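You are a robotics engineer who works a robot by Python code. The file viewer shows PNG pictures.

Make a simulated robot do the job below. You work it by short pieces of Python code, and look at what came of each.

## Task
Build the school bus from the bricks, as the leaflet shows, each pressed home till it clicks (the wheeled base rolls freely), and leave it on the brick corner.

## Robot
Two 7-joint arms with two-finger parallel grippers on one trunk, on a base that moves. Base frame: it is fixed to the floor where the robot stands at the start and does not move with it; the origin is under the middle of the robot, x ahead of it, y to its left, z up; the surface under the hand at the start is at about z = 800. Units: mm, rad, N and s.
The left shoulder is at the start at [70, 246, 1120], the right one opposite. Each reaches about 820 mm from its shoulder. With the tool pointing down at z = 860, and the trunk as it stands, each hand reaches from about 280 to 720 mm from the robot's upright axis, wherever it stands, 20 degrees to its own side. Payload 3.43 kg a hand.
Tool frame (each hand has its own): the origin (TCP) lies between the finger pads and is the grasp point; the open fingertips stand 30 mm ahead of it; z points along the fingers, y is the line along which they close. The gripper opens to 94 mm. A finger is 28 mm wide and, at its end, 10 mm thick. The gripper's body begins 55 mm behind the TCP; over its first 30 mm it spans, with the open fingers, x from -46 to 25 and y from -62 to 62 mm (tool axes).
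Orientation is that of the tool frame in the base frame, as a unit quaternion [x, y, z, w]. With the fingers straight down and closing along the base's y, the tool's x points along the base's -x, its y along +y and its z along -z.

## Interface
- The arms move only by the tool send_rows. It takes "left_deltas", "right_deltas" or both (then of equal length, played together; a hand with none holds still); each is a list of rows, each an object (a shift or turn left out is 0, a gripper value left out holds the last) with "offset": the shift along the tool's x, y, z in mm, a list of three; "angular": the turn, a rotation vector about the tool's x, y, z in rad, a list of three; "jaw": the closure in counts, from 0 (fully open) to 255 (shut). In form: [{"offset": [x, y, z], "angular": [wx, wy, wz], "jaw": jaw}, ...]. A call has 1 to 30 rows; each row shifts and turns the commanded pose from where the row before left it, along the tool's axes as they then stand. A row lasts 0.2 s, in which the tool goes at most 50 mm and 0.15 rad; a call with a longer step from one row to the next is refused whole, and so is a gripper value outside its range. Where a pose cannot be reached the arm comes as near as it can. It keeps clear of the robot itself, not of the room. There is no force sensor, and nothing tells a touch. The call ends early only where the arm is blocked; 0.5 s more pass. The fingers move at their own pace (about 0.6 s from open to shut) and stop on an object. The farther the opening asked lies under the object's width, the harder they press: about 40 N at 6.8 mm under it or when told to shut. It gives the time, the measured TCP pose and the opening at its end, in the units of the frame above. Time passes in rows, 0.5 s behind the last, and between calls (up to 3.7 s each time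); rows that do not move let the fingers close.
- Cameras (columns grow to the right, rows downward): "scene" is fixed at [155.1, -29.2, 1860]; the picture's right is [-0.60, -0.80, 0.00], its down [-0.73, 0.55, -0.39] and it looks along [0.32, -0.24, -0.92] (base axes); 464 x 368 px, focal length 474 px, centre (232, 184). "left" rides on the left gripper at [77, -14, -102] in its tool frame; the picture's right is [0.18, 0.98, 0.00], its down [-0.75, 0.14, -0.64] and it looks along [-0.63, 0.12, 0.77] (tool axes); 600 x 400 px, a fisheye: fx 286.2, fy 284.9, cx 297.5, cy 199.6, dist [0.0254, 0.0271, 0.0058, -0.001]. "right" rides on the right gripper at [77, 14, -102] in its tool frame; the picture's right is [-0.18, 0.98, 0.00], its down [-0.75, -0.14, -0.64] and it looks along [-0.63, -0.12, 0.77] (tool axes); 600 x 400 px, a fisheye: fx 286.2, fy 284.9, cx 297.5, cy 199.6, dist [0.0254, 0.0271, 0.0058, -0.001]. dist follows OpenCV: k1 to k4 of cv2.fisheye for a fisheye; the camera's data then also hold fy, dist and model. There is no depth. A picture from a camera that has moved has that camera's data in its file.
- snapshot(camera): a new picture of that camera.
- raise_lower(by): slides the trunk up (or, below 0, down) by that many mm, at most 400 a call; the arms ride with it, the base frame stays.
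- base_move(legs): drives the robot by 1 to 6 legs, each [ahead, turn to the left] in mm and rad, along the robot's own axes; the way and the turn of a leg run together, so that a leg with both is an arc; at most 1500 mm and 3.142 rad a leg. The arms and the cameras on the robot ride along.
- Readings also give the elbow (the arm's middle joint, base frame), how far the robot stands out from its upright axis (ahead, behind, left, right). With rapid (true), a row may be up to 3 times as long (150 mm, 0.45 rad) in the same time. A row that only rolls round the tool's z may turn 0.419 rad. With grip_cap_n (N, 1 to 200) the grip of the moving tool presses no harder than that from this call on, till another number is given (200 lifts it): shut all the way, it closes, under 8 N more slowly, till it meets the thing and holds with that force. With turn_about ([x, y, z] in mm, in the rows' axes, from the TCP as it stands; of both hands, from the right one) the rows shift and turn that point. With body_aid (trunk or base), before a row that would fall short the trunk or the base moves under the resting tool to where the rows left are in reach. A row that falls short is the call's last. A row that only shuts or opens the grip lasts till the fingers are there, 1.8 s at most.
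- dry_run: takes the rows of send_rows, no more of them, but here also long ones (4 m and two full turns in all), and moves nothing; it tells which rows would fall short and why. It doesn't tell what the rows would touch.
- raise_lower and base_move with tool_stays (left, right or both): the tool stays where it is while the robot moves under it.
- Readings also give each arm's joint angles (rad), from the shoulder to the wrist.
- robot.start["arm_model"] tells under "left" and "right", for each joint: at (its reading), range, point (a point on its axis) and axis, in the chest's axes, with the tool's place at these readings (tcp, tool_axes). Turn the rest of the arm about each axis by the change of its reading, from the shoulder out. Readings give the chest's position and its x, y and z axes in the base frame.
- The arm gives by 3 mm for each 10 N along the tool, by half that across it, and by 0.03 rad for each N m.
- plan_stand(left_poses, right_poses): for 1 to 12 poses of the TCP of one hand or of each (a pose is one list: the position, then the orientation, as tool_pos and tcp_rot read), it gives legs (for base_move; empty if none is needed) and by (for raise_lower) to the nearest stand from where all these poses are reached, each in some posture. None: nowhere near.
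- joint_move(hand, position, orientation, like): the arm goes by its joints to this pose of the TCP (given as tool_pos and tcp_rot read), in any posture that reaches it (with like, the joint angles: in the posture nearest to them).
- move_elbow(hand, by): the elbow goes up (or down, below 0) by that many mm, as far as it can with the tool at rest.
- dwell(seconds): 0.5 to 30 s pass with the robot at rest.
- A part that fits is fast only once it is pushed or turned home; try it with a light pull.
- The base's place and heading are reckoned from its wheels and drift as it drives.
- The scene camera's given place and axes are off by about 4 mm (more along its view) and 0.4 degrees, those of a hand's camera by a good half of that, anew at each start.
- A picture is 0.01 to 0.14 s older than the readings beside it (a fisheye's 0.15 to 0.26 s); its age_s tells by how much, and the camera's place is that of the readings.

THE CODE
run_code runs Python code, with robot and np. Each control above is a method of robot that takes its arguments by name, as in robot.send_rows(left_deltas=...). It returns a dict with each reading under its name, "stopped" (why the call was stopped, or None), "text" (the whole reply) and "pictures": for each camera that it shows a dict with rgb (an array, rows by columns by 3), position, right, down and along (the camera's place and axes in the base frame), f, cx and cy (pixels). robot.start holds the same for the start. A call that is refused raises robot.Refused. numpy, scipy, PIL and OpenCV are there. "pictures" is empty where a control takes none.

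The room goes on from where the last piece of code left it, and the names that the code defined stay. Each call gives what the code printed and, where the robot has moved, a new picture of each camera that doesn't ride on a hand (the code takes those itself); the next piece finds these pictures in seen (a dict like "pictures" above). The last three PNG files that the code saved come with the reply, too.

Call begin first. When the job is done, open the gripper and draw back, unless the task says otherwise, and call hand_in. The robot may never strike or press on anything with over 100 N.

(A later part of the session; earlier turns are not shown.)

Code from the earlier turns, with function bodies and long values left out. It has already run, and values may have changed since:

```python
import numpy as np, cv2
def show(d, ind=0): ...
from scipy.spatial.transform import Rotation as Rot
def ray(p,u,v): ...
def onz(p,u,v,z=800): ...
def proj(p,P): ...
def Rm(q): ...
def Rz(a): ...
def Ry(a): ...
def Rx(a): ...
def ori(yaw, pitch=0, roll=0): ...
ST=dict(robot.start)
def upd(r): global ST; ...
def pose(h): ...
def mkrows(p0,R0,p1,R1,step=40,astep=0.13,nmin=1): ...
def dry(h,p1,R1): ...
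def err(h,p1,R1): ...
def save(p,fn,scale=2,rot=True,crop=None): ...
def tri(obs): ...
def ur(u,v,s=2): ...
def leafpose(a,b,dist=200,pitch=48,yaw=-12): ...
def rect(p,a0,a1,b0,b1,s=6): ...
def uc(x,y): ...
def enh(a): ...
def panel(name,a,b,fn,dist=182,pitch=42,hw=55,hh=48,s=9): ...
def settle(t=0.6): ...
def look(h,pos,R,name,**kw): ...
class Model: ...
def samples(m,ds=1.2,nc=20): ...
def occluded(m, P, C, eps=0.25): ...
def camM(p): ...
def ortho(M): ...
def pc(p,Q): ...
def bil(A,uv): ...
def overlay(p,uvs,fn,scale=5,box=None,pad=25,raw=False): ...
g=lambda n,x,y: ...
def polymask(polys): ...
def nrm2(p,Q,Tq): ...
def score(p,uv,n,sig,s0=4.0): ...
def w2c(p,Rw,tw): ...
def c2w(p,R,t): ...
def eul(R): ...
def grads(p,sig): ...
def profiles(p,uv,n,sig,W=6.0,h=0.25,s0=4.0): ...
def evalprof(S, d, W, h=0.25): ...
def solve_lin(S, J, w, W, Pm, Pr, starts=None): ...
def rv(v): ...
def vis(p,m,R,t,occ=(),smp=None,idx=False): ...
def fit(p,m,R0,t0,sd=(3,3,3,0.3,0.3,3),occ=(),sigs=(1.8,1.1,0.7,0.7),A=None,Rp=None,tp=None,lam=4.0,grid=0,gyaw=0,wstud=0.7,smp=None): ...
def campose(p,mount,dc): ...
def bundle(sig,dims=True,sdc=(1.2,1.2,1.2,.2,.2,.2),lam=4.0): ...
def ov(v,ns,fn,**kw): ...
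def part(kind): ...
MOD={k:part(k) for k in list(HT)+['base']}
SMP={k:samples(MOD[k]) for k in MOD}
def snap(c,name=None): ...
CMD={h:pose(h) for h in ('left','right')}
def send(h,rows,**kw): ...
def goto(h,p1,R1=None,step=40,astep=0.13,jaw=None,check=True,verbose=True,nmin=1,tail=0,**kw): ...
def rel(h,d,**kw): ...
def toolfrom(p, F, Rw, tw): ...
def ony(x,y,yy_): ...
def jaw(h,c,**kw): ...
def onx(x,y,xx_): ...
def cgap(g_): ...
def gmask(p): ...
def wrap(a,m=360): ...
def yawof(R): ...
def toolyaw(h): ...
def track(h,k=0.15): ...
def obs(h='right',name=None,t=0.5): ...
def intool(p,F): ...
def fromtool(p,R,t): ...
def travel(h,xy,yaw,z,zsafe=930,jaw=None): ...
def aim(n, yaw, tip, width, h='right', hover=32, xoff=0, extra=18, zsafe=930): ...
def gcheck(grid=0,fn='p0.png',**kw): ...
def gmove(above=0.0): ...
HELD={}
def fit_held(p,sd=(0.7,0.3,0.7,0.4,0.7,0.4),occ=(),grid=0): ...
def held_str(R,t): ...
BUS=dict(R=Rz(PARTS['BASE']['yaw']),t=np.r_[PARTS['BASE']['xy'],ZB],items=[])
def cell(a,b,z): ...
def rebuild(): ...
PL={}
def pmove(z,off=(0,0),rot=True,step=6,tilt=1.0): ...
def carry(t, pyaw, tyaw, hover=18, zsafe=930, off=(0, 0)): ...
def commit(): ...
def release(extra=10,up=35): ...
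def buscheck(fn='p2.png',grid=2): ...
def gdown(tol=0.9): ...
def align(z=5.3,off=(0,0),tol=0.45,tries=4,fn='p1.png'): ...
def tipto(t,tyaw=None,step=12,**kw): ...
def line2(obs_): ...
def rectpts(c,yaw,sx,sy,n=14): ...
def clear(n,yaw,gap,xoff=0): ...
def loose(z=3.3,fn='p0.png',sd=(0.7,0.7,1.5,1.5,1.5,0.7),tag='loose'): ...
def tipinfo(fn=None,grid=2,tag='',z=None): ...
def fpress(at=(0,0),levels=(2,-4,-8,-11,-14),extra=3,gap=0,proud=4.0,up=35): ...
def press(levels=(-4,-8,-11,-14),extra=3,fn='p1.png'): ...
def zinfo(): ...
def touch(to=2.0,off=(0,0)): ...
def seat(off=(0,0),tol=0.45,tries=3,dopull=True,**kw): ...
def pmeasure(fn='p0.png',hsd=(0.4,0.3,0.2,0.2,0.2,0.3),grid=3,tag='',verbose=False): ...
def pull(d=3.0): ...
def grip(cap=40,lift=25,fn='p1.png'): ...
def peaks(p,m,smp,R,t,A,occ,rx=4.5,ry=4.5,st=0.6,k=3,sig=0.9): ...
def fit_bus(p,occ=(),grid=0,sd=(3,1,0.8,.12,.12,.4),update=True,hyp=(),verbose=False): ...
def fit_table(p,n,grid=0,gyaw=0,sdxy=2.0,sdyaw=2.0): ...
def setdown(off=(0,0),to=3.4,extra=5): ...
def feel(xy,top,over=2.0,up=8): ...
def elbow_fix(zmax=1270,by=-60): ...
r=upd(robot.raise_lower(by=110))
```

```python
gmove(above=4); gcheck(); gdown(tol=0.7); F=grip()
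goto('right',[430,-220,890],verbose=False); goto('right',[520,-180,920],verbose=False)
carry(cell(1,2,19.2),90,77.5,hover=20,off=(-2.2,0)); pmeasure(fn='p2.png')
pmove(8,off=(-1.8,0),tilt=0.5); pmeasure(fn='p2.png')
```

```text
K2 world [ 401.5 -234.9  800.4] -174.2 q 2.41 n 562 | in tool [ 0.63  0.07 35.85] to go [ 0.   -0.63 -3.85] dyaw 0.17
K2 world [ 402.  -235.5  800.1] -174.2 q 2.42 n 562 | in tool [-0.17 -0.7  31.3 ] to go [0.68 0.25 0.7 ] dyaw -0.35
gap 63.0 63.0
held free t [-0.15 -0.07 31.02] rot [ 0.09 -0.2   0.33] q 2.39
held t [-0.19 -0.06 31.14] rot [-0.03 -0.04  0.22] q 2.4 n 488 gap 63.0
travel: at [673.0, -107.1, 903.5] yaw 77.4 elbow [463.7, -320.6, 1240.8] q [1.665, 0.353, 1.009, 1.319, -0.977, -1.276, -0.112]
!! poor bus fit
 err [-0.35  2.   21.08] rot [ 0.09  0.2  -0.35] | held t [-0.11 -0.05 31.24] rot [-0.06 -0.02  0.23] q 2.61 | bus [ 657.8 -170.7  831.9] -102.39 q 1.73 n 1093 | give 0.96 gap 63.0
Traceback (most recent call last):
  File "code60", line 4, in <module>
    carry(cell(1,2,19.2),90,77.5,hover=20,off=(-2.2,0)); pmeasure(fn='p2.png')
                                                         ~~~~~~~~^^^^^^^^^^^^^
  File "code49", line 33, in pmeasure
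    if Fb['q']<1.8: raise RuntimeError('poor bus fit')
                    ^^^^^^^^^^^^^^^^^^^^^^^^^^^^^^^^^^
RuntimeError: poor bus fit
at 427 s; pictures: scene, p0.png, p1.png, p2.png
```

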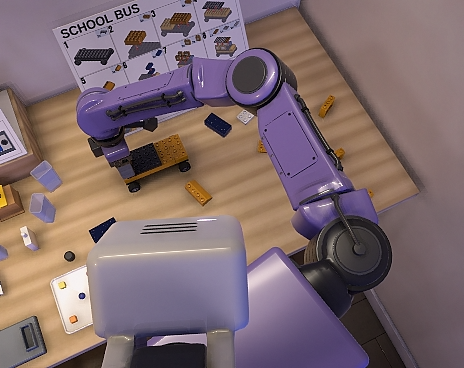

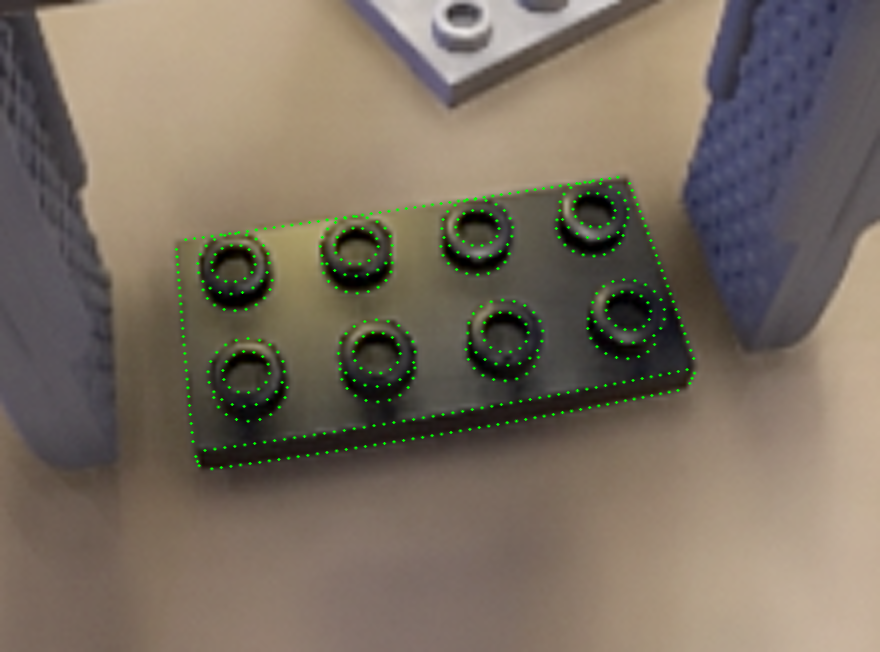

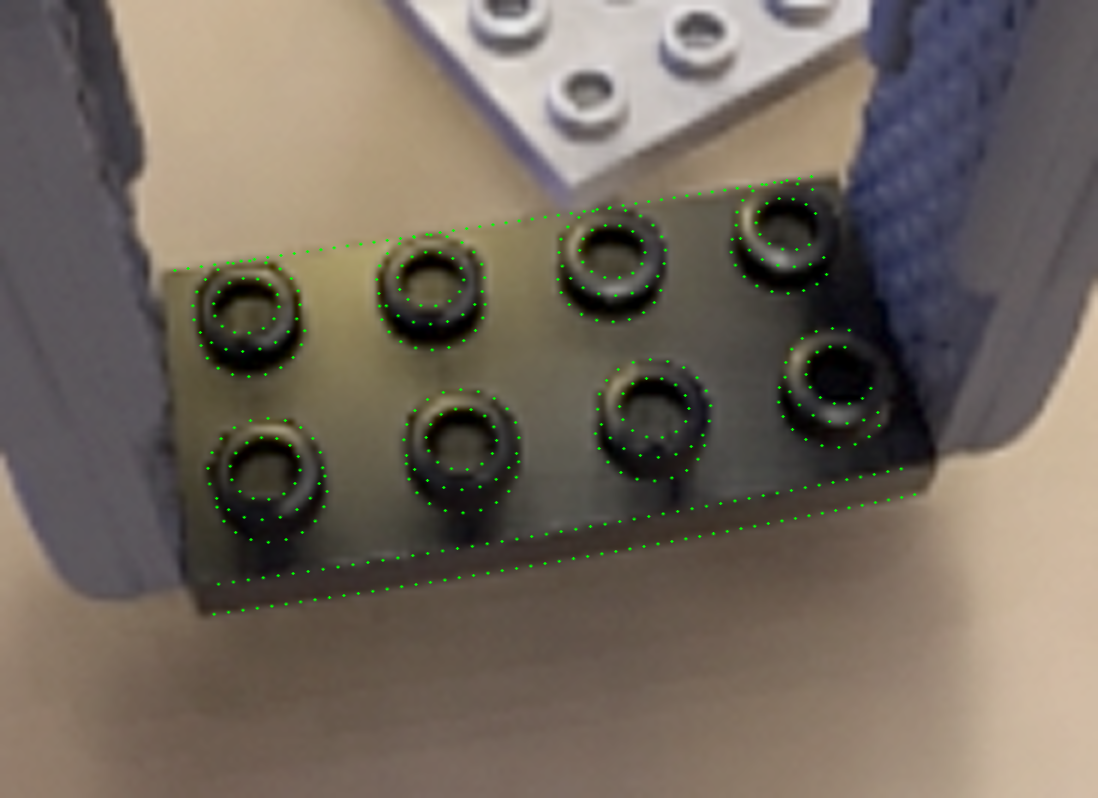

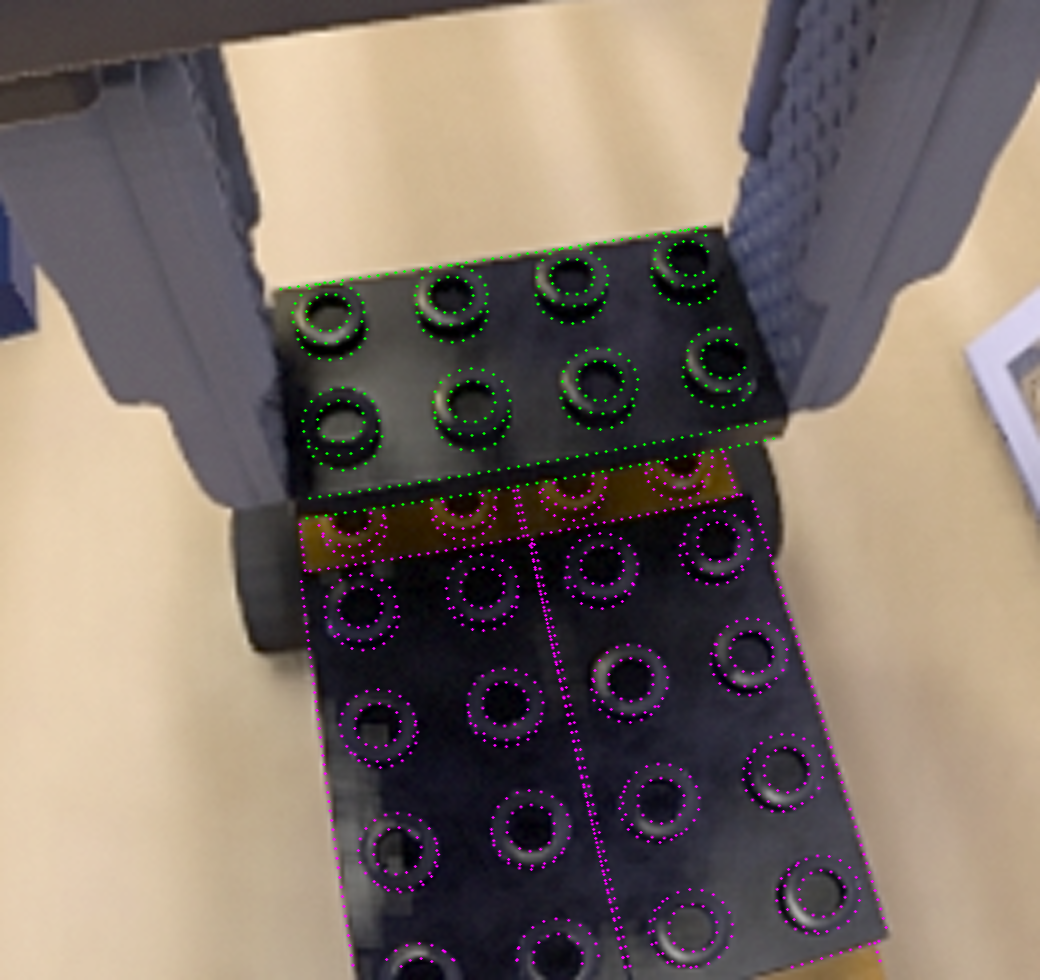

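```python
import inspect
QMIN=1.3
_fb=fit_bus
def fit_bus(p,occ=(),grid=0,sd=(3,1,0.8,.12,.12,.4),update=True,hyp=(),verbose=False):
    R,t=w2c(p,BUS['R'],BUS['t']); P=vis(p,BUS['m'],R,t,occ,BUS['smp'])[0]
    u=(P@R.T+t).mean(0); u/=np.linalg.norm(u); res=[]
    def run(R0,t0,sigs):
        F=fit(p,BUS['m'],R0,t0,sd=sd,A=R,occ=occ,smp=BUS['smp'],Rp=R,tp=t,sigs=sigs)
        if F: F['obj']=F['q']-2.0*((F['x']/np.array(sd))**2).sum()/(0.75*F['n']); res.append(F)
    for t0 in peaks(p,BUS['m'],BUS['smp'],R,t,R,occ,rx=max(6,grid),ry=max(3.6,grid),k=2): run(R,t0,(0.9,0.7))
    for Rh,th in hyp: run(Rh,th,(0.9,0.7))
    b=max(res,key=lambda F:F['obj'])
    for s in (-1.8,0,1.8): run(b['R'],b['t']+s*u,(0.8,0.7) if s else (0.7,))
    F=max(res,key=lambda F:F['obj']); F['Rw'],F['tw']=c2w(p,F['R'],F['t'])
    if verbose: [print('   ',f['x'].round(2),round(f['q'],3),round(f['obj'],3),f['n']) for f in res]
    if F['q']<QMIN: print('!! poor bus fit')
    elif update:
        d=F['tw']-BUS['t']; k=0.4 if np.linalg.norm(d[:2])<2 else 0.8
        BUS['t']=BUS['t']+k*np.r_[d[:2],0]; BUS['R']=Rz(yawof(BUS['R'])+0.5*wrap(yawof(F['Rw'])-yawof(BUS['R'])))
    return F
def pmeasure(fn='p0.png',hsd=(0.4,0.3,0.2,0.2,0.2,0.3),grid=3,tag='',verbose=False):
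    h='right'; p=obs(h); Rb,tb=w2c(p,BUS['R'],BUS['t'])
    Fh=fit_held(p,hsd,occ=[(BUS['m'],Rb,tb)] if PL.get('occ') else ())
    if Fh is None or PL.get('fixed'):
        R,t=fromtool(p,HELD['R'],HELD['t']); k=HELD['kind']; Fh=dict(R=R,t=t,q=Fh['q'] if Fh else 0,uv=pc(p,vis(p,MOD[k],R,t,smp=SMP[k])[0]@R.T+t))
    zrel=(Rb.T@(Fh['t']-tb)-PL['t'])[2]
    hyp=[(Rb,Fh['t']-Rb@(PL['t']+[0,0,z_])) for z_ in (0,3.4) if abs(zrel-z_)<3.5]
    Fb=fit_bus(p,occ=[(MOD[HELD['kind']],Fh['R'],Fh['t'])],grid=grid,hyp=hyp,verbose=verbose)
    R,t=intool(p,Fh); Rr=Fb['R'].T@Fh['R']; tr=Fb['R'].T@(Fh['t']-Fb['t']); e_=tr-PL['t']
    er=np.degrees(Rot.from_matrix(Rr@Rz(PL['yaw']).T).as_rotvec())
    if HELD['kind']=='round': er[2]=0
    PL.update(e=e_,er=er,p=p,Fb=Fb,Fh=Fh)
    tv=toolfrom(p,Fb,BUS['R'],BUS['t'])[0]; PL['give']=tv[2]-CMD[h][0][2]
    print(f"{tag} err {e_.round(2)} rot {er.round(2)} | held {held_str(R,t)} q {Fh['q']:.2f} | bus {Fb['tw'].round(1)} {yawof(Fb['Rw']):.2f} q {Fb['q']:.2f} n {Fb['n']} | give {PL['give']:.2f} gap {ST[h+'_finger_gap']}")
    if fn or Fb['q']<QMIN:
        c=Fh['uv'].mean(0); overlay(p,[Fh['uv'],Fb['uv']],fn or 'p0.png',scale=4,box=[int(c[0]-130),0,int(c[0]+130),245])
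    if Fb['q']<QMIN: raise RuntimeError('poor bus fit')
pmove(9,off=(-2,0),tilt=0.5); pmeasure(fn=None)
pmove(5.5,off=(-1.2,0),tilt=0); pmeasure(fn=None)
if seat(off=(-0.15,0)):
    release(); commit(); buscheck()
```

```text
err [-1.96 -0.75  8.21] rot [-0.2  -0.19  0.16] | held t [-0.1  -0.05 31.23] rot [-0.06 -0.02  0.24] q 2.48 | bus [ 658.6 -171.1  831.2] -102.49 q 1.80 n 954 | give 0.17 gap 63.0
 err [-1.55  0.45  4.82] rot [-0.11 -0.31  0.11] | held t [-0.1  -0.05 31.22] rot [-0.06 -0.01  0.22] q 2.50 | bus [ 658.1 -171.7  831.9] -102.51 q 1.83 n 917 | give -0.52 gap 63.0
align err [-0.53  0.18  4.8 ] rot [-0.17 -0.25 -0.35] | held t [ 0.03 -0.04 31.14] rot [-0.06 -0.01  0.21] q 2.54 | bus [ 658.3 -171.3  831.5] -102.42 q 1.94 n 919 | give -1.11 gap 63.0
touch cmd 2.0 read 4.6 err [-0.47  0.17  4.55] rot [ 0.01 -0.31 -0.36] | held t [ 0.02 -0.04 31.15] rot [-0.07 -0.01  0.21] q 2.53 | bus [ 659.2 -171.3  831.3] -102.47 q 1.87 n 919 | give 1.45 gap 63.0
off at touch
lifted err [-0.49 -0.65  8.24] rot [-0.17 -0.19 -0.4 ] | held t [-0.08 -0.04 31.21] rot [-0.07 -0.02  0.24] q 2.46 | bus [ 658.1 -172.4  832.1] -102.50 q 1.79 n 947 | give -0.79 gap 63.0
align err [-0.23  0.28  4.59] rot [-0.06 -0.28  0.15] | held t [-0.04 -0.04 31.19] rot [-0.06 -0.01  0.23] q 2.47 | bus [ 657.4 -171.7  831.6] -102.57 q 1.77 n 919 | give -1.53 gap 63.0
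touch cmd 2.0 read 2.8 err [0.08 0.07 3.82] rot [ 0.03 -0.22 -0.01] | held t [-0.16 -0.06 31.27] rot [-0.06 -0.03  0.26] q 2.54 | bus [ 658.8 -171.3  831.5] -102.39 q 1.84 n 923 | give 0.39 gap 63.0
press cmd -4.0 read 3.9 err [-0.1   0.12  3.1 ] rot [ 0.1  -0.03 -0.04] | held t [-0.36 -0.08 31.55] rot [-0.08 -0.07  0.29] q 2.48 | bus [ 658.5 -170.6  831.9] -102.44 q 1.83 n 922 | give 5.94 gap 63.0
press cmd -8.0 read 3.5 err [-0.13  0.11  2.67] rot [ 0.22  0.06 -0.06] | held t [-0.38 -0.08 31.57] rot [-0.08 -0.1   0.31] q 2.57 | bus [ 658.7 -170.8  832. ] -102.33 q 1.93 n 922 | give 9.53 gap 63.0
press cmd -11.0 read 0.5 err [-0.12  0.1   0.17] rot [ 0.15 -0.27  0.03] | held t [-0.36 -0.08 31.54] rot [-0.07  0.31  0.24] q 2.31 | bus [ 658.9 -170.   831.9] -102.44 q 1.82 n 919 | give 10.00 gap 63.0
extra cmd -14.0 read 0.5 err [-0.14  0.11  0.08] rot [ 0.22 -0.31  0.04] | held t [-0.36 -0.08 31.55] rot [-0.07  0.32  0.22] q 2.28 | bus [ 658.4 -169.5  831.6] -102.36 q 1.81 n 919 | give 12.92 gap 63.0
eased cmd -0.1 read -0.1 err [-0.1   0.02  0.21] rot [-0.04 -0.34  0.07] | held t [-0.35 -0.07 31.54] rot [-0.06  0.31  0.23] q 2.23 | bus [ 659.2 -172.   832.3] -102.35 q 1.76 n 920 | give -0.85 gap 63.0
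pull: hand rose 2.7 part against bus [-0.17  0.02  0.35] before [-0.1   0.02  0.21] q 1.77 1.76
placed ['Y2', 'Y1', 'Y5', 'Y4', 'Y3', 'K3', 'K4', 'K2']
bus [ 658.4 -172.6  831.2] -102.37 q 1.97 1475
at 446 s; pictures: scene, p1.png, p2.png
```

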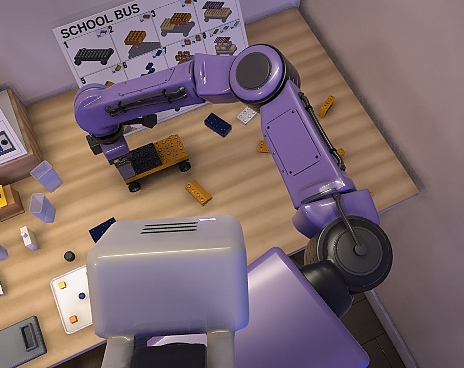

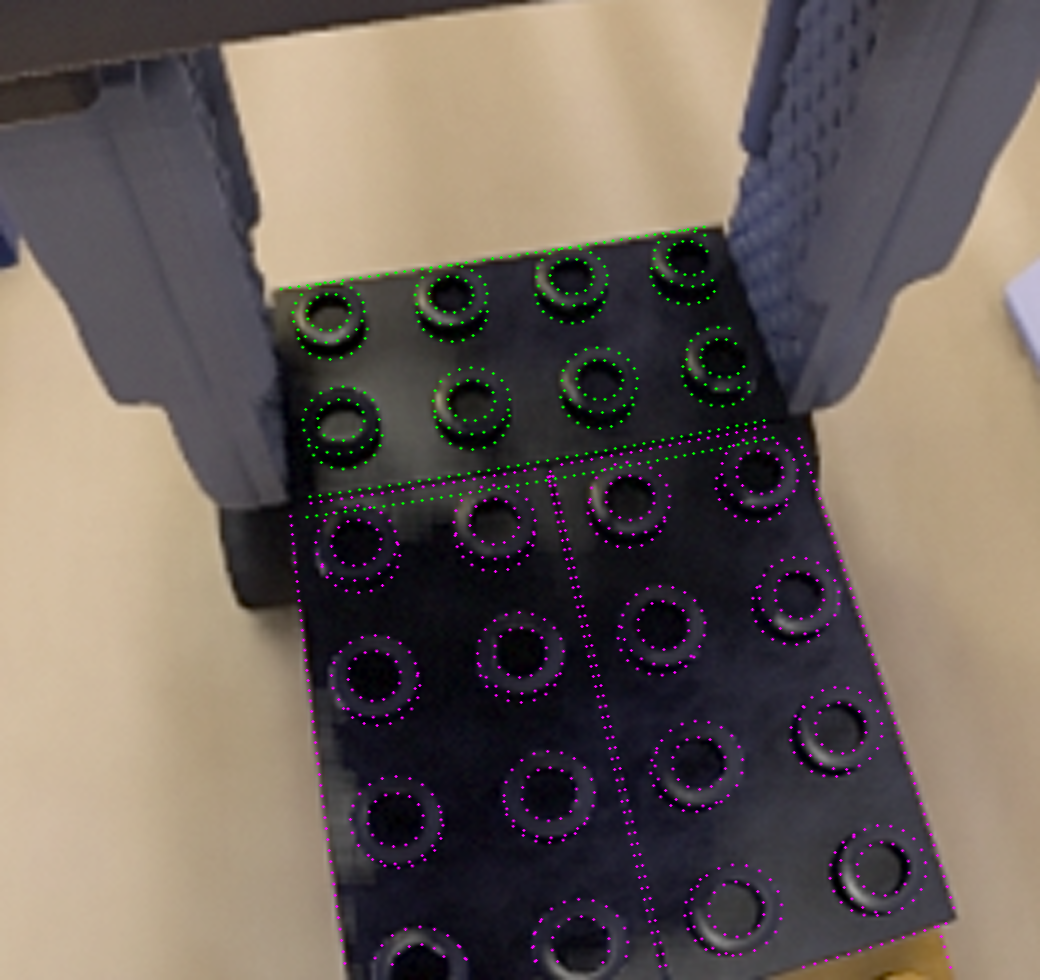

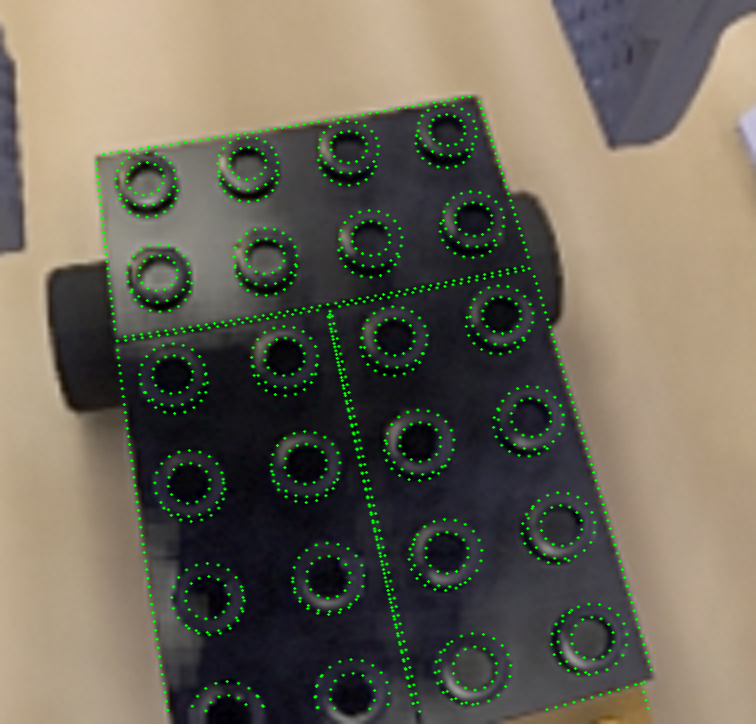

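```python
print(clear('K1',-37.9,75))
F=aim('K1',-37.9,2.0,64,extra=11)
gmove(above=10); gcheck(); gmove(above=3); gcheck(); gdown(tol=0.7); F=grip()
carry(cell(7,2,19.2),90,77.5,hover=20,off=(2.2,0)); pmeasure(fn='p2.png')
pmove(9,off=(2,0),tilt=0.5); pmeasure(fn='p2.png')
```

```text
[(3.3, 'W44'), (28.5, 'R1'), (33.2, 'U1')]
travel: at [451.5, -58.7, 864.4] yaw -37.8 elbow [440.6, -205.1, 1353.2] q [2.103, -0.079, 0.548, 2.061, -1.225, -0.515, 2.487]
K1 world [451.1 -58.7 800.1] -128.1 q 1.9 n 563 | in tool [ 0.72  0.13 63.9 ] to go [ -0.41   0.34 -31.9 ] dyaw -0.53
K1 world [450.6 -57.5 799.8] -128.2 q 1.89 n 562 | in tool [ 0.38 -0.19 41.77] to go [-0.41  0.06 -9.77] dyaw 0.06
K1 world [451.5 -57.9 799.7] -128.1 q 1.84 n 563 | in tool [ 0.36  0.71 34.81] to go [ 0.16  0.77 -2.82] dyaw 0.07
K1 world [450.9 -57.7 799.3] -128.1 q 1.78 n 562 | in tool [ 0.49  0.41 31.53] to go [-0.13  0.62  0.47] dyaw 0.13
gap 62.8 62.8
held free t [ 0.65  0.02 31.36] rot [-0.06  0.58  0.02] q 1.96
held t [ 0.48 -0.01 31.55] rot [-0.01  0.08  0.04] q 1.95 n 492 gap 62.8
travel: at [652.6, -205.6, 902.0] yaw 77.6 elbow [428.3, -392.1, 1258.7] q [1.744, 0.614, 0.913, 1.517, -1.038, -1.21, -0.223]
 err [ 2.84  1.43 18.71] rot [-0.08  0.11  0.08] | held t [ 0.39 -0.03 31.53] rot [-0.06  0.02  0.06] q 1.84 | bus [ 658.8 -172.   832. ] -102.38 q 1.99 n 1558 | give -1.24 gap 62.8
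 err [ 2.85 -0.26  8.59] rot [0.01 0.18 0.11] | held t [ 0.39 -0.04 31.5 ] rot [-0.03 -0.03  0.02] q 1.73 | bus [ 657.9 -172.5  832.2] -102.41 q 2.06 n 1431 | give -1.68 gap 62.8
at 467 s; pictures: scene, p0.png, p1.png, p2.png
```

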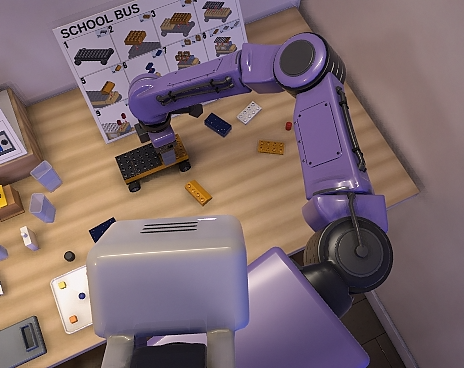

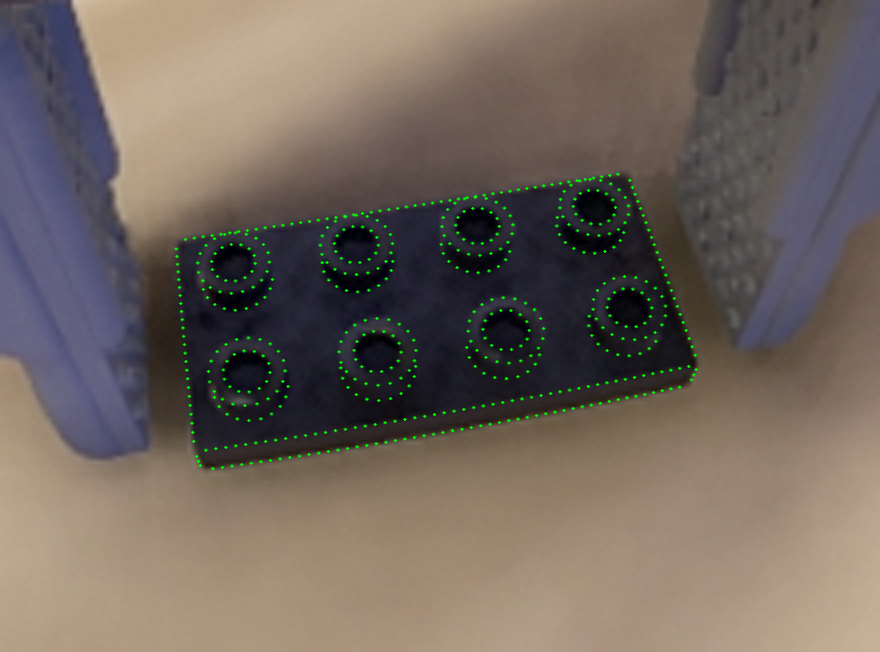

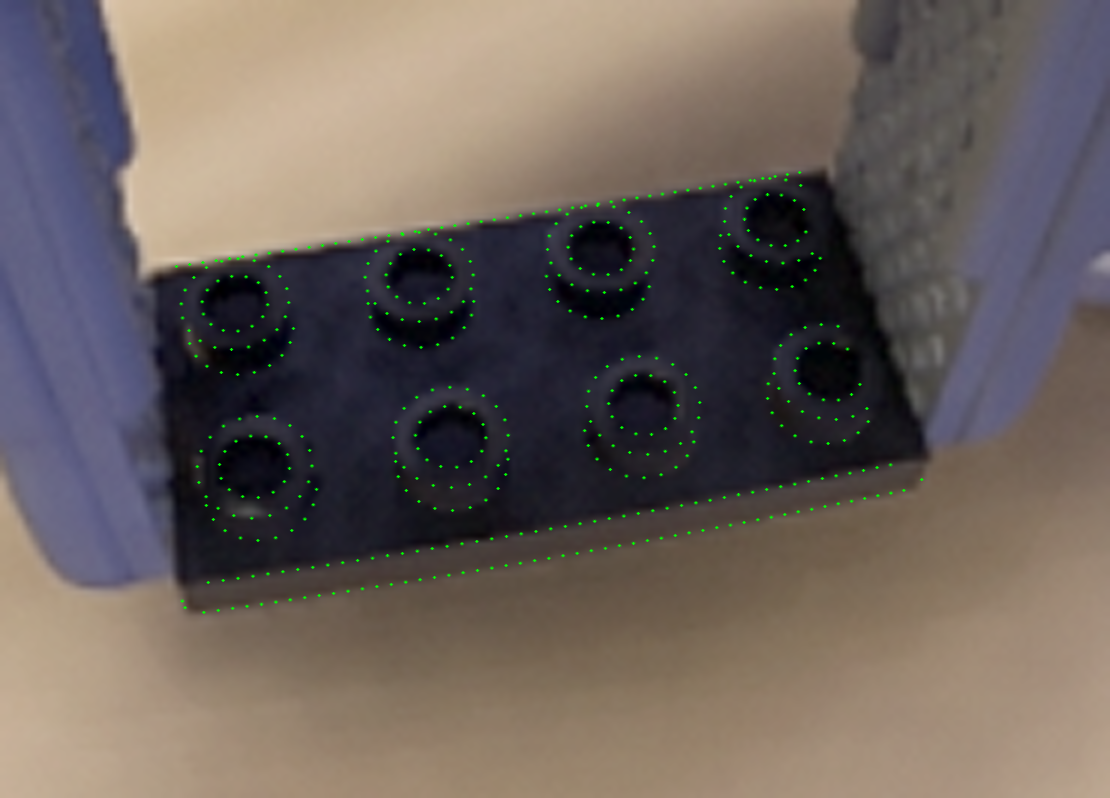

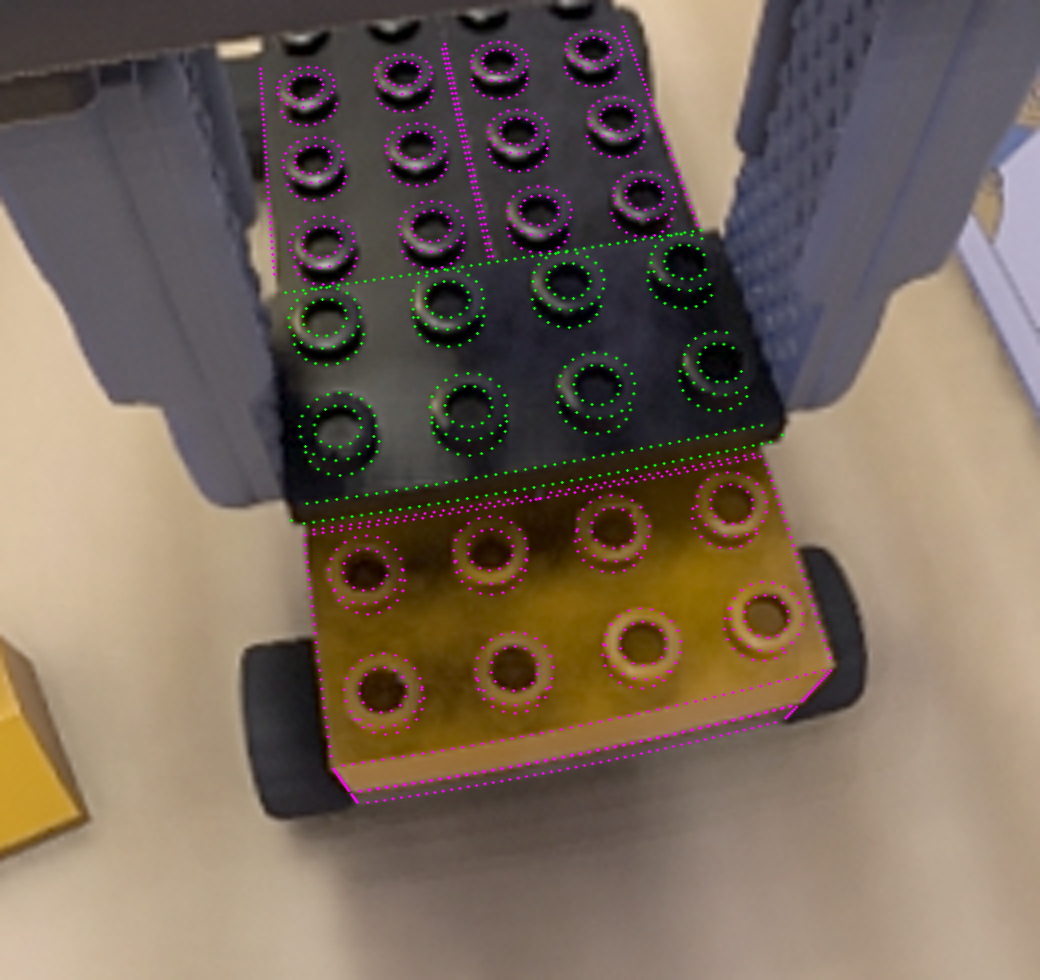

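```python
pmove(5.5,off=(1.2,0),tilt=0); pmeasure(fn=None)
if seat(off=(0.1,0)):
    release(); commit(); buscheck()
```

```text
err [ 0.73 -0.42  5.47] rot [-0.09  0.18  0.15] | held t [ 0.43 -0.03 31.47] rot [-0.03 -0.03  0.01] q 1.71 | bus [ 658.6 -172.4  832.4] -102.41 q 2.04 n 1425 | give -1.73 gap 62.8
align err [ 0.52 -0.15  5.29] rot [-0.13  0.19 -0.37] | held t [ 0.44 -0.03 31.47] rot [-0.04 -0.04  0.01] q 1.81 | bus [ 659.1 -172.1  832.2] -102.43 q 2.13 n 1411 | give -1.74 gap 62.8
touch cmd 2.0 read 4.2 err [-0.06  0.06  3.71] rot [-0.1   0.14 -0.21] | held t [ 0.45 -0.03 31.47] rot [-0.03 -0.02  0.01] q 1.81 | bus [ 658.5 -171.3  832.2] -102.39 q 2.15 n 1396 | give -0.03 gap 62.8
press cmd -4.0 read 3.2 err [-0.04  0.12  3.09] rot [ 0.24  0.38 -0.08] | held t [ 0.44 -0.04 31.46] rot [-0.02 -0.16 -0.  ] q 1.74 | bus [ 658.8 -170.7  832.1] -102.40 q 2.10 n 1380 | give 5.34 gap 62.8
press cmd -8.0 read 2.4 err [-0.04  0.14  2.76] rot [ 0.39  0.48 -0.07] | held t [ 0.44 -0.05 31.49] rot [-0.01 -0.16  0.  ] q 1.86 | bus [ 659.1 -170.4  831.8] -102.42 q 2.17 n 1377 | give 9.04 gap 62.8
press cmd -11.0 read -0.4 err [-0.05  0.16 -0.21] rot [ 0.2   0.24 -0.18] | held t [ 0.42 -0.05 31.6 ] rot [-0.13  0.09  0.11] q 1.91 | bus [ 659.7 -169.5  831.4] -102.47 q 2.19 n 1372 | give 9.18 gap 62.8
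extra cmd -14.0 read -0.5 err [-0.04  0.15 -0.23] rot [ 0.16  0.24 -0.18] | held t [ 0.44 -0.05 31.59] rot [-0.14  0.12  0.11] q 1.94 | bus [ 659.8 -169.3  831.3] -102.48 q 2.21 n 1372 | give 12.14 gap 62.8
eased cmd -0.4 read 0.7 err [-0.04  0.12 -0.14] rot [-0.18  0.28 -0.15] | held t [ 0.41 -0.04 31.56] rot [-0.14 -0.02  0.13] q 1.94 | bus [ 658.6 -172.1  832.6] -102.78 q 2.23 n 1373 | give -1.35 gap 62.8
pull: hand rose 2.8 part against bus [-0.06  0.15 -0.27] before [-0.04  0.12 -0.14] q 2.22 2.23
placed ['Y2', 'Y1', 'Y5', 'Y4', 'Y3', 'K3', 'K4', 'K2', 'K1']
bus [ 656.6 -176.5  831.5] -102.7 q 2.1 2696
at 482 s; pictures: scene, p1.png, p2.png
```

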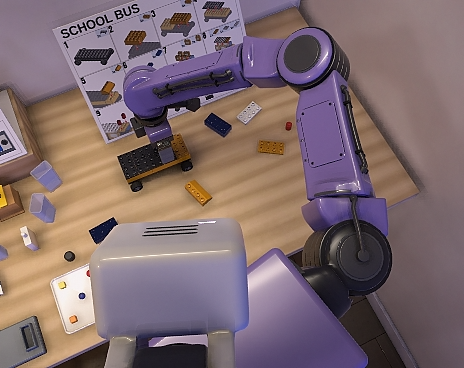

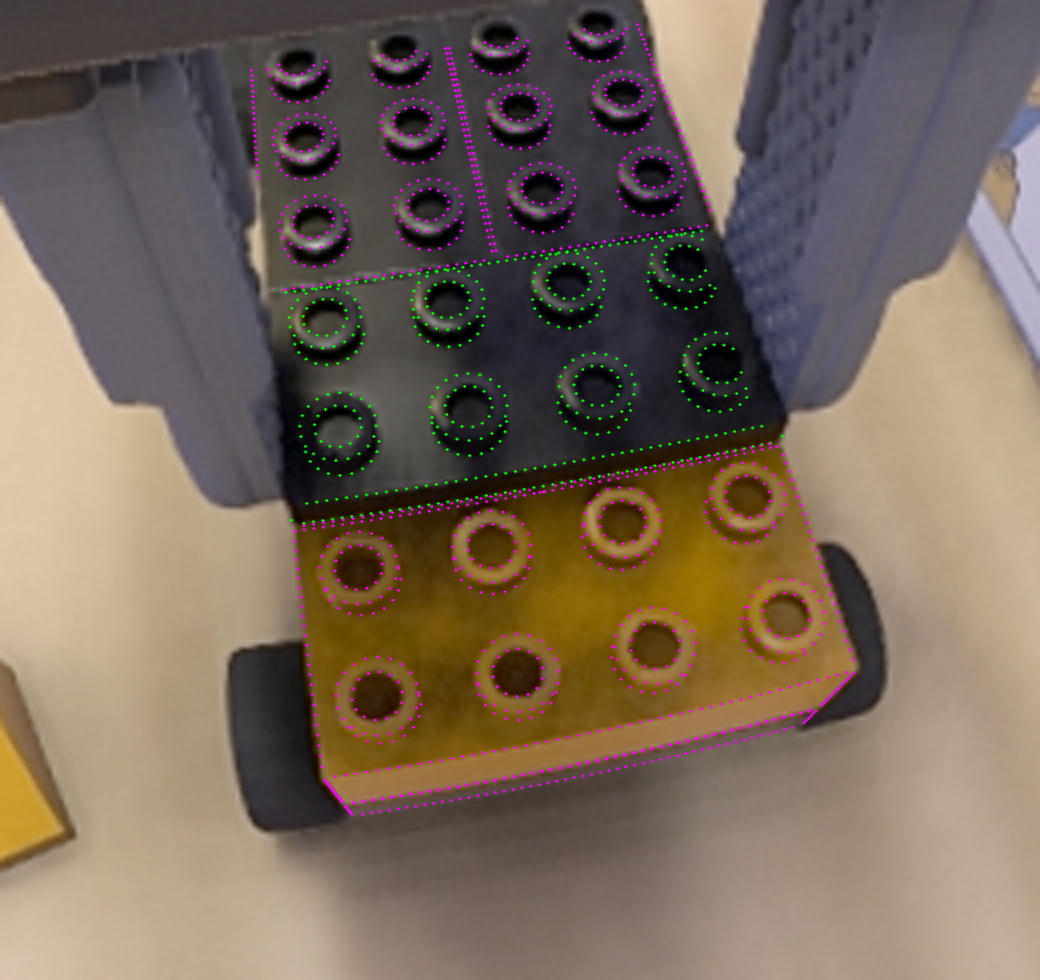

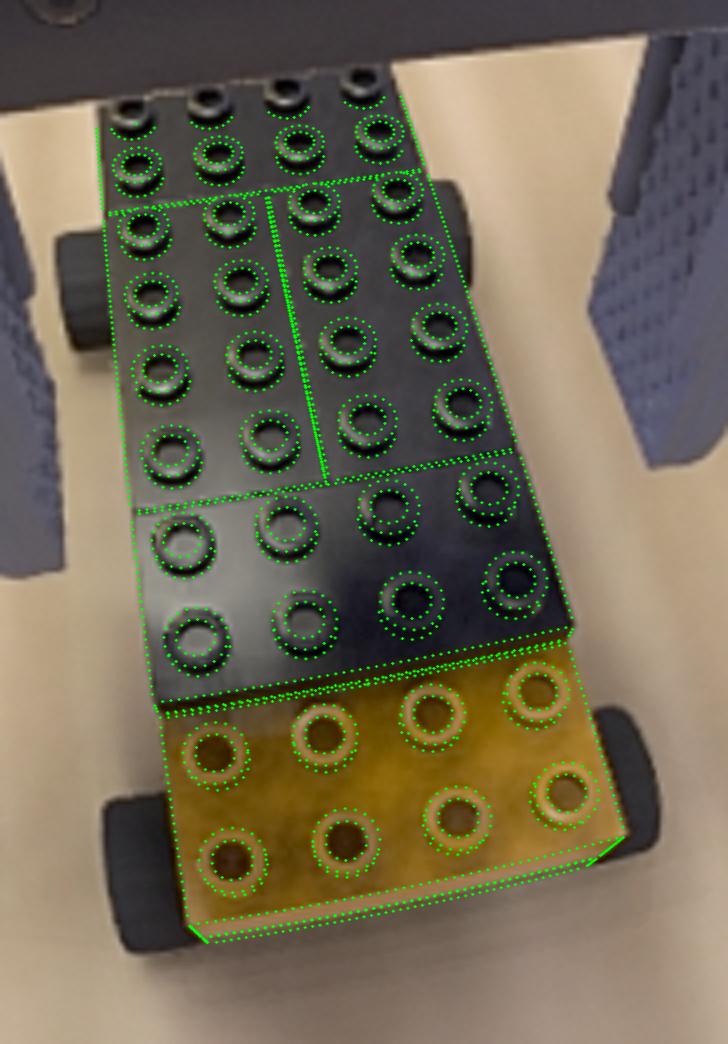

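```python
buscheck(fn=None); print(clear('SL',97,76))
F=aim('SL',97,3.0,64,extra=12,hover=45)
gmove(above=22); gcheck(); gdown(tol=0.8); F=grip()
carry(cell(9,2,19.2),90,77.5,hover=22,off=(2.2,0)); pmeasure(fn='p2.png')
pmove(9,off=(2,0),tilt=0.5); pmeasure(fn='p2.png')
```

```text
bus [ 656.6 -176.5  831.5] -102.7 q 2.09 2697
[(9.0, 'bus'), (42.2, 'W44'), (132.9, 'B2')]
!! reading off the command by [-3.5  1.8 -2.4]
travel: at [530.2, -214.4, 875.2] yaw 97.0 elbow [385.1, -450.1, 1258.9] q [1.813, 0.85, 0.794, 2.0, -1.365, -1.136, -0.26]
SL world [ 532.3 -215.2  799.8] 7.1 q 1.86 n 442 | in tool [-0.45 -0.51 76.32] to go [  0.46   0.52 -43.32] dyaw 0.13
SL world [ 532.6 -214.6  799.4] 7.0 q 1.87 n 441 | in tool [-0.77  0.86 54.96] to go [ -0.93   0.67 -21.96] dyaw 0.08
SL world [ 532.8 -216.5  799.4] 6.9 q 1.91 n 430 | in tool [-0.75  0.6  34.02] to go [-0.69  0.67 -1.02] dyaw 0.11
SL world [ 533.4 -216.   799.9] 7.0 q 1.89 n 418 | in tool [-0.2  -0.48 32.99] to go [0.45 0.26 0.01] dyaw -0.38
gap 62.9 62.9
held free t [-0.13 -0.04 32.85] rot [-0.18  0.26  0.28] q 1.73
held t [-0.24 -0.08 32.92] rot [-0.07  0.03  0.21] q 1.72 n 348 gap 62.9
travel: at [641.7, -240.6, 904.2] yaw 77.3 elbow [412.3, -420.5, 1265.6] q [1.798, 0.714, 0.866, 1.585, -1.052, -1.199, -0.262]
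 err [ 3.21 -0.43 20.54] rot [ 0.01 -0.01 -0.3 ] | held t [-0.13  0.01 32.81] rot [-0.08  0.05  0.28] q 2.02 | bus [ 656.8 -176.3  831.2] -102.58 q 2.14 n 958 | give -1.33 gap 62.9
 err [1.79 0.36 9.38] rot [-0.    0.   -0.33] | held t [-0.11  0.01 32.76] rot [-0.08  0.05  0.3 ] q 2.14 | bus [ 655.7 -176.9  831.2] -102.60 q 2.33 n 797 | give -0.99 gap 62.9
at 498 s; pictures: scene, p0.png, p1.png, p2.png
```

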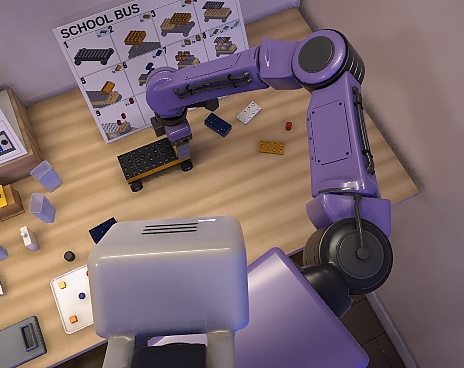

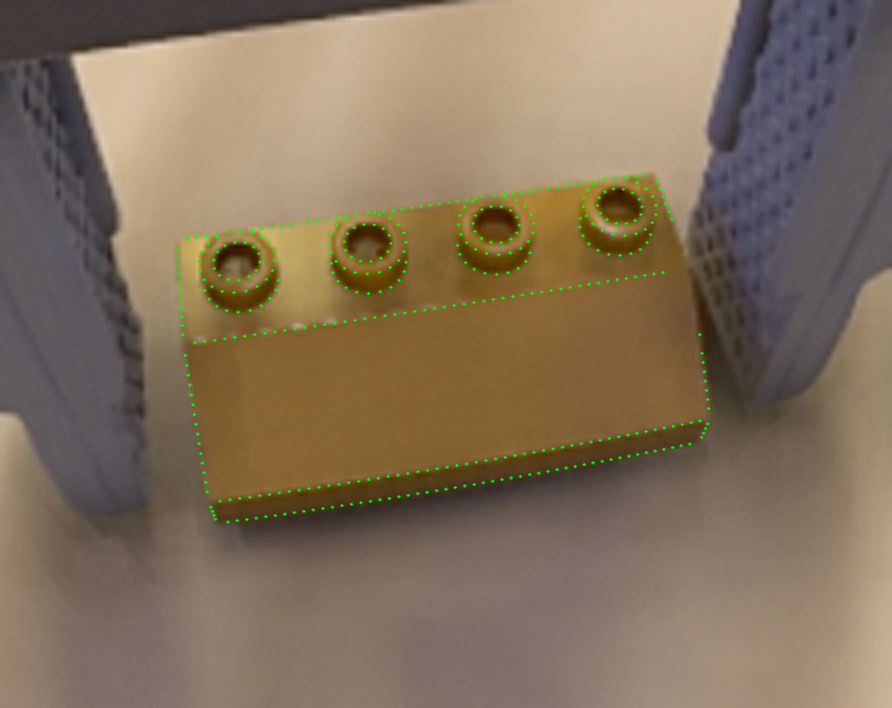

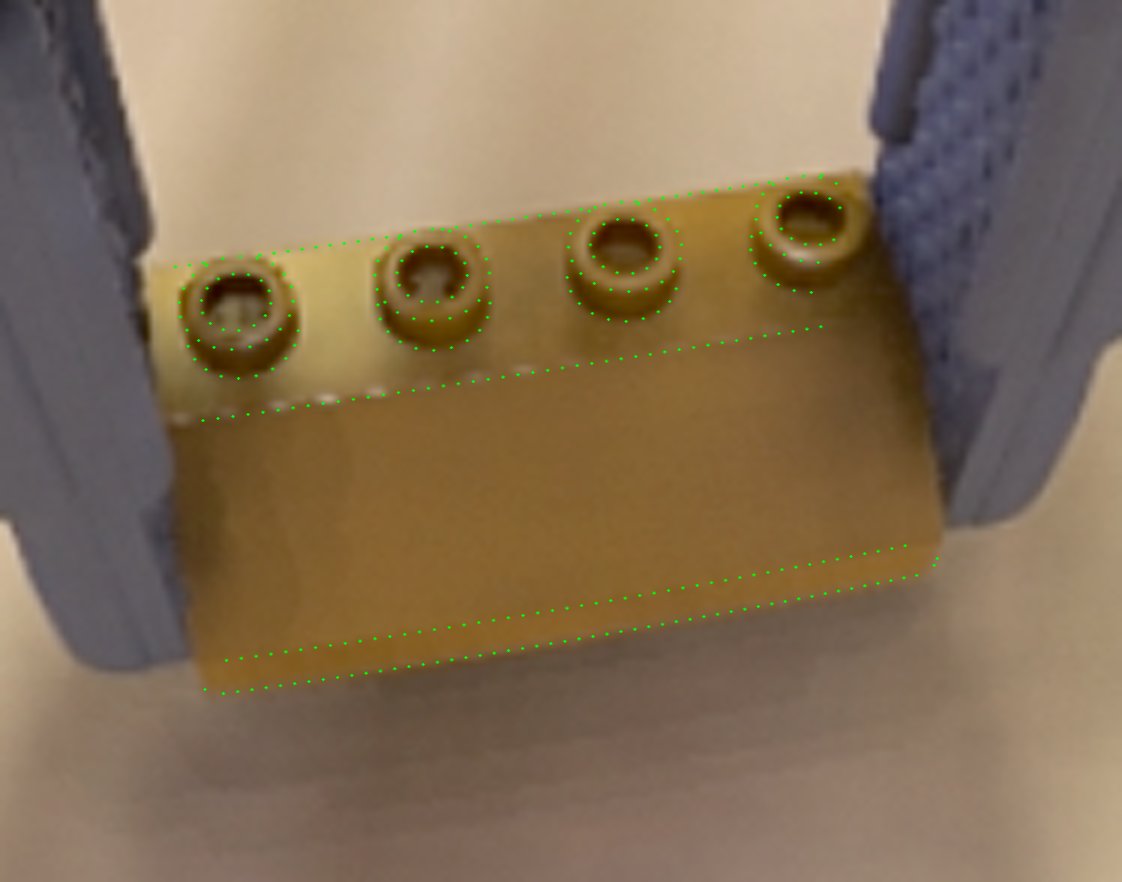

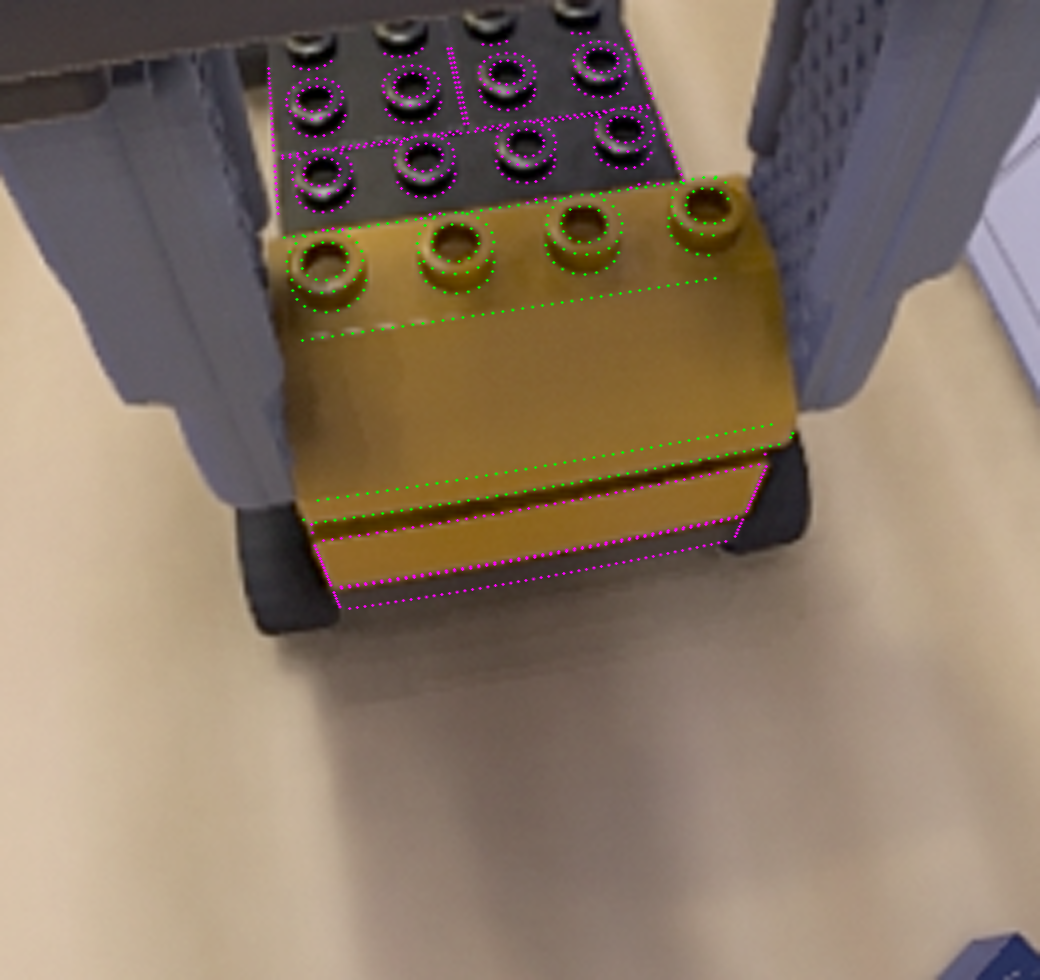

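```python
pmove(5.5,off=(1.1,0),tilt=0); pmeasure(fn=None)
if seat(off=(0.15,0)):
    release(); commit(); buscheck()
```

```text
err [ 1.42 -0.47  6.47] rot [0.07 0.03 0.19] | held t [-0.12 -0.   32.78] rot [-0.08  0.05  0.29] q 2.19 | bus [ 657.1 -176.5  831.6] -102.64 q 2.37 n 799 | give -0.01 gap 62.9
align err [0.02 0.6  4.96] rot [ 0.08 -0.02  0.15] | held t [-0.1   0.01 32.77] rot [-0.08  0.05  0.29] q 2.16 | bus [ 656.7 -175.3  832. ] -102.64 q 2.36 n 786 | give -0.36 gap 62.9
  up err [0.03 0.73 6.81] rot [0.07 0.01 0.19] | held t [-0.11  0.   32.76] rot [-0.08  0.04  0.28] q 2.16 | bus [ 656.5 -176.3  831.2] -102.61 q 2.36 n 795 | give -0.52 gap 62.9
align err [0.65 0.5  4.94] rot [-0.02 -0.05 -0.3 ] | held t [-0.12  0.   32.77] rot [-0.08  0.05  0.26] q 2.14 | bus [ 657.5 -176.7  830.6] -102.61 q 2.31 n 786 | give -0.87 gap 62.9
  up err [ 0.27 -0.04  7.13] rot [ 0.11 -0.01 -0.35] | held t [-0.11  0.   32.76] rot [-0.07  0.05  0.27] q 2.16 | bus [ 657.5 -175.9  832.2] -102.63 q 2.37 n 795 | give -0.70 gap 62.9
align err [0.12 0.17 6.1 ] rot [ 0.01 -0.07  0.21] | held t [-0.12  0.   32.76] rot [-0.08  0.04  0.27] q 2.08 | bus [ 657.1 -176.4  831.9] -102.62 q 2.28 n 785 | give 0.11 gap 62.9
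touch cmd 2.0 read 3.1 err [ 0.3  -0.27  3.93] rot [0.13 0.02 0.07] | held t [-0.13 -0.   32.77] rot [-0.08  0.04  0.27] q 2.08 | bus [ 657.7 -175.3  830.7] -102.42 q 2.25 n 786 | give 2.04 gap 62.9
press cmd -4.0 read 3.7 err [ 0.36 -0.24  3.72] rot [0.43 0.15 0.08] | held t [-0.06  0.02 32.63] rot [-0.07  0.02  0.26] q 2.17 | bus [ 657.6 -174.3  831.9] -102.41 q 2.31 n 785 | give 7.70 gap 62.9
press cmd -8.0 read 2.6 err [ 0.28 -0.23  3.27] rot [0.45 0.25 0.05] | held t [-0.11  0.02 32.65] rot [-0.07 -0.02  0.26] q 2.21 | bus [ 657.3 -173.5  831.7] -102.38 q 2.37 n 784 | give 11.27 gap 62.9
press cmd -11.0 read 0.5 err [-0.28  0.07  0.07] rot [0.37 0.47 0.21] | held t [-0.44 -0.02 32.89] rot [-0.06 -0.32  0.16] q 1.72 | bus [ 658.1 -173.7  831.9] -102.54 q 2.18 n 754 | give 11.30 gap 62.9
extra cmd -14.0 read 0.4 err [-0.24  0.06  0.07] rot [0.36 0.48 0.21] | held t [-0.41 -0.02 32.86] rot [-0.06 -0.31  0.16] q 1.66 | bus [ 658.1 -173.6  831.9] -102.55 q 2.12 n 753 | give 14.28 gap 62.9
eased cmd -0.2 read 0.2 err [-0.24  0.07  0.07] rot [0.27 0.48 0.23] | held t [-0.41 -0.02 32.87] rot [-0.06 -0.31  0.17] q 1.65 | bus [ 656.4 -176.3  831.8] -102.64 q 2.13 n 754 | give 0.47 gap 62.9
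pull: hand rose 2.9 part against bus [-0.18  0.09  0.04] before [-0.24  0.07  0.07] q 2.07 2.13
placed ['Y2', 'Y1', 'Y5', 'Y4', 'Y3', 'K3', 'K4', 'K2', 'K1', 'SL']
bus [ 655.6 -175.9  831.2] -102.29 q 1.99 1810
at 517 s; pictures: scene, p1.png, p2.png
```

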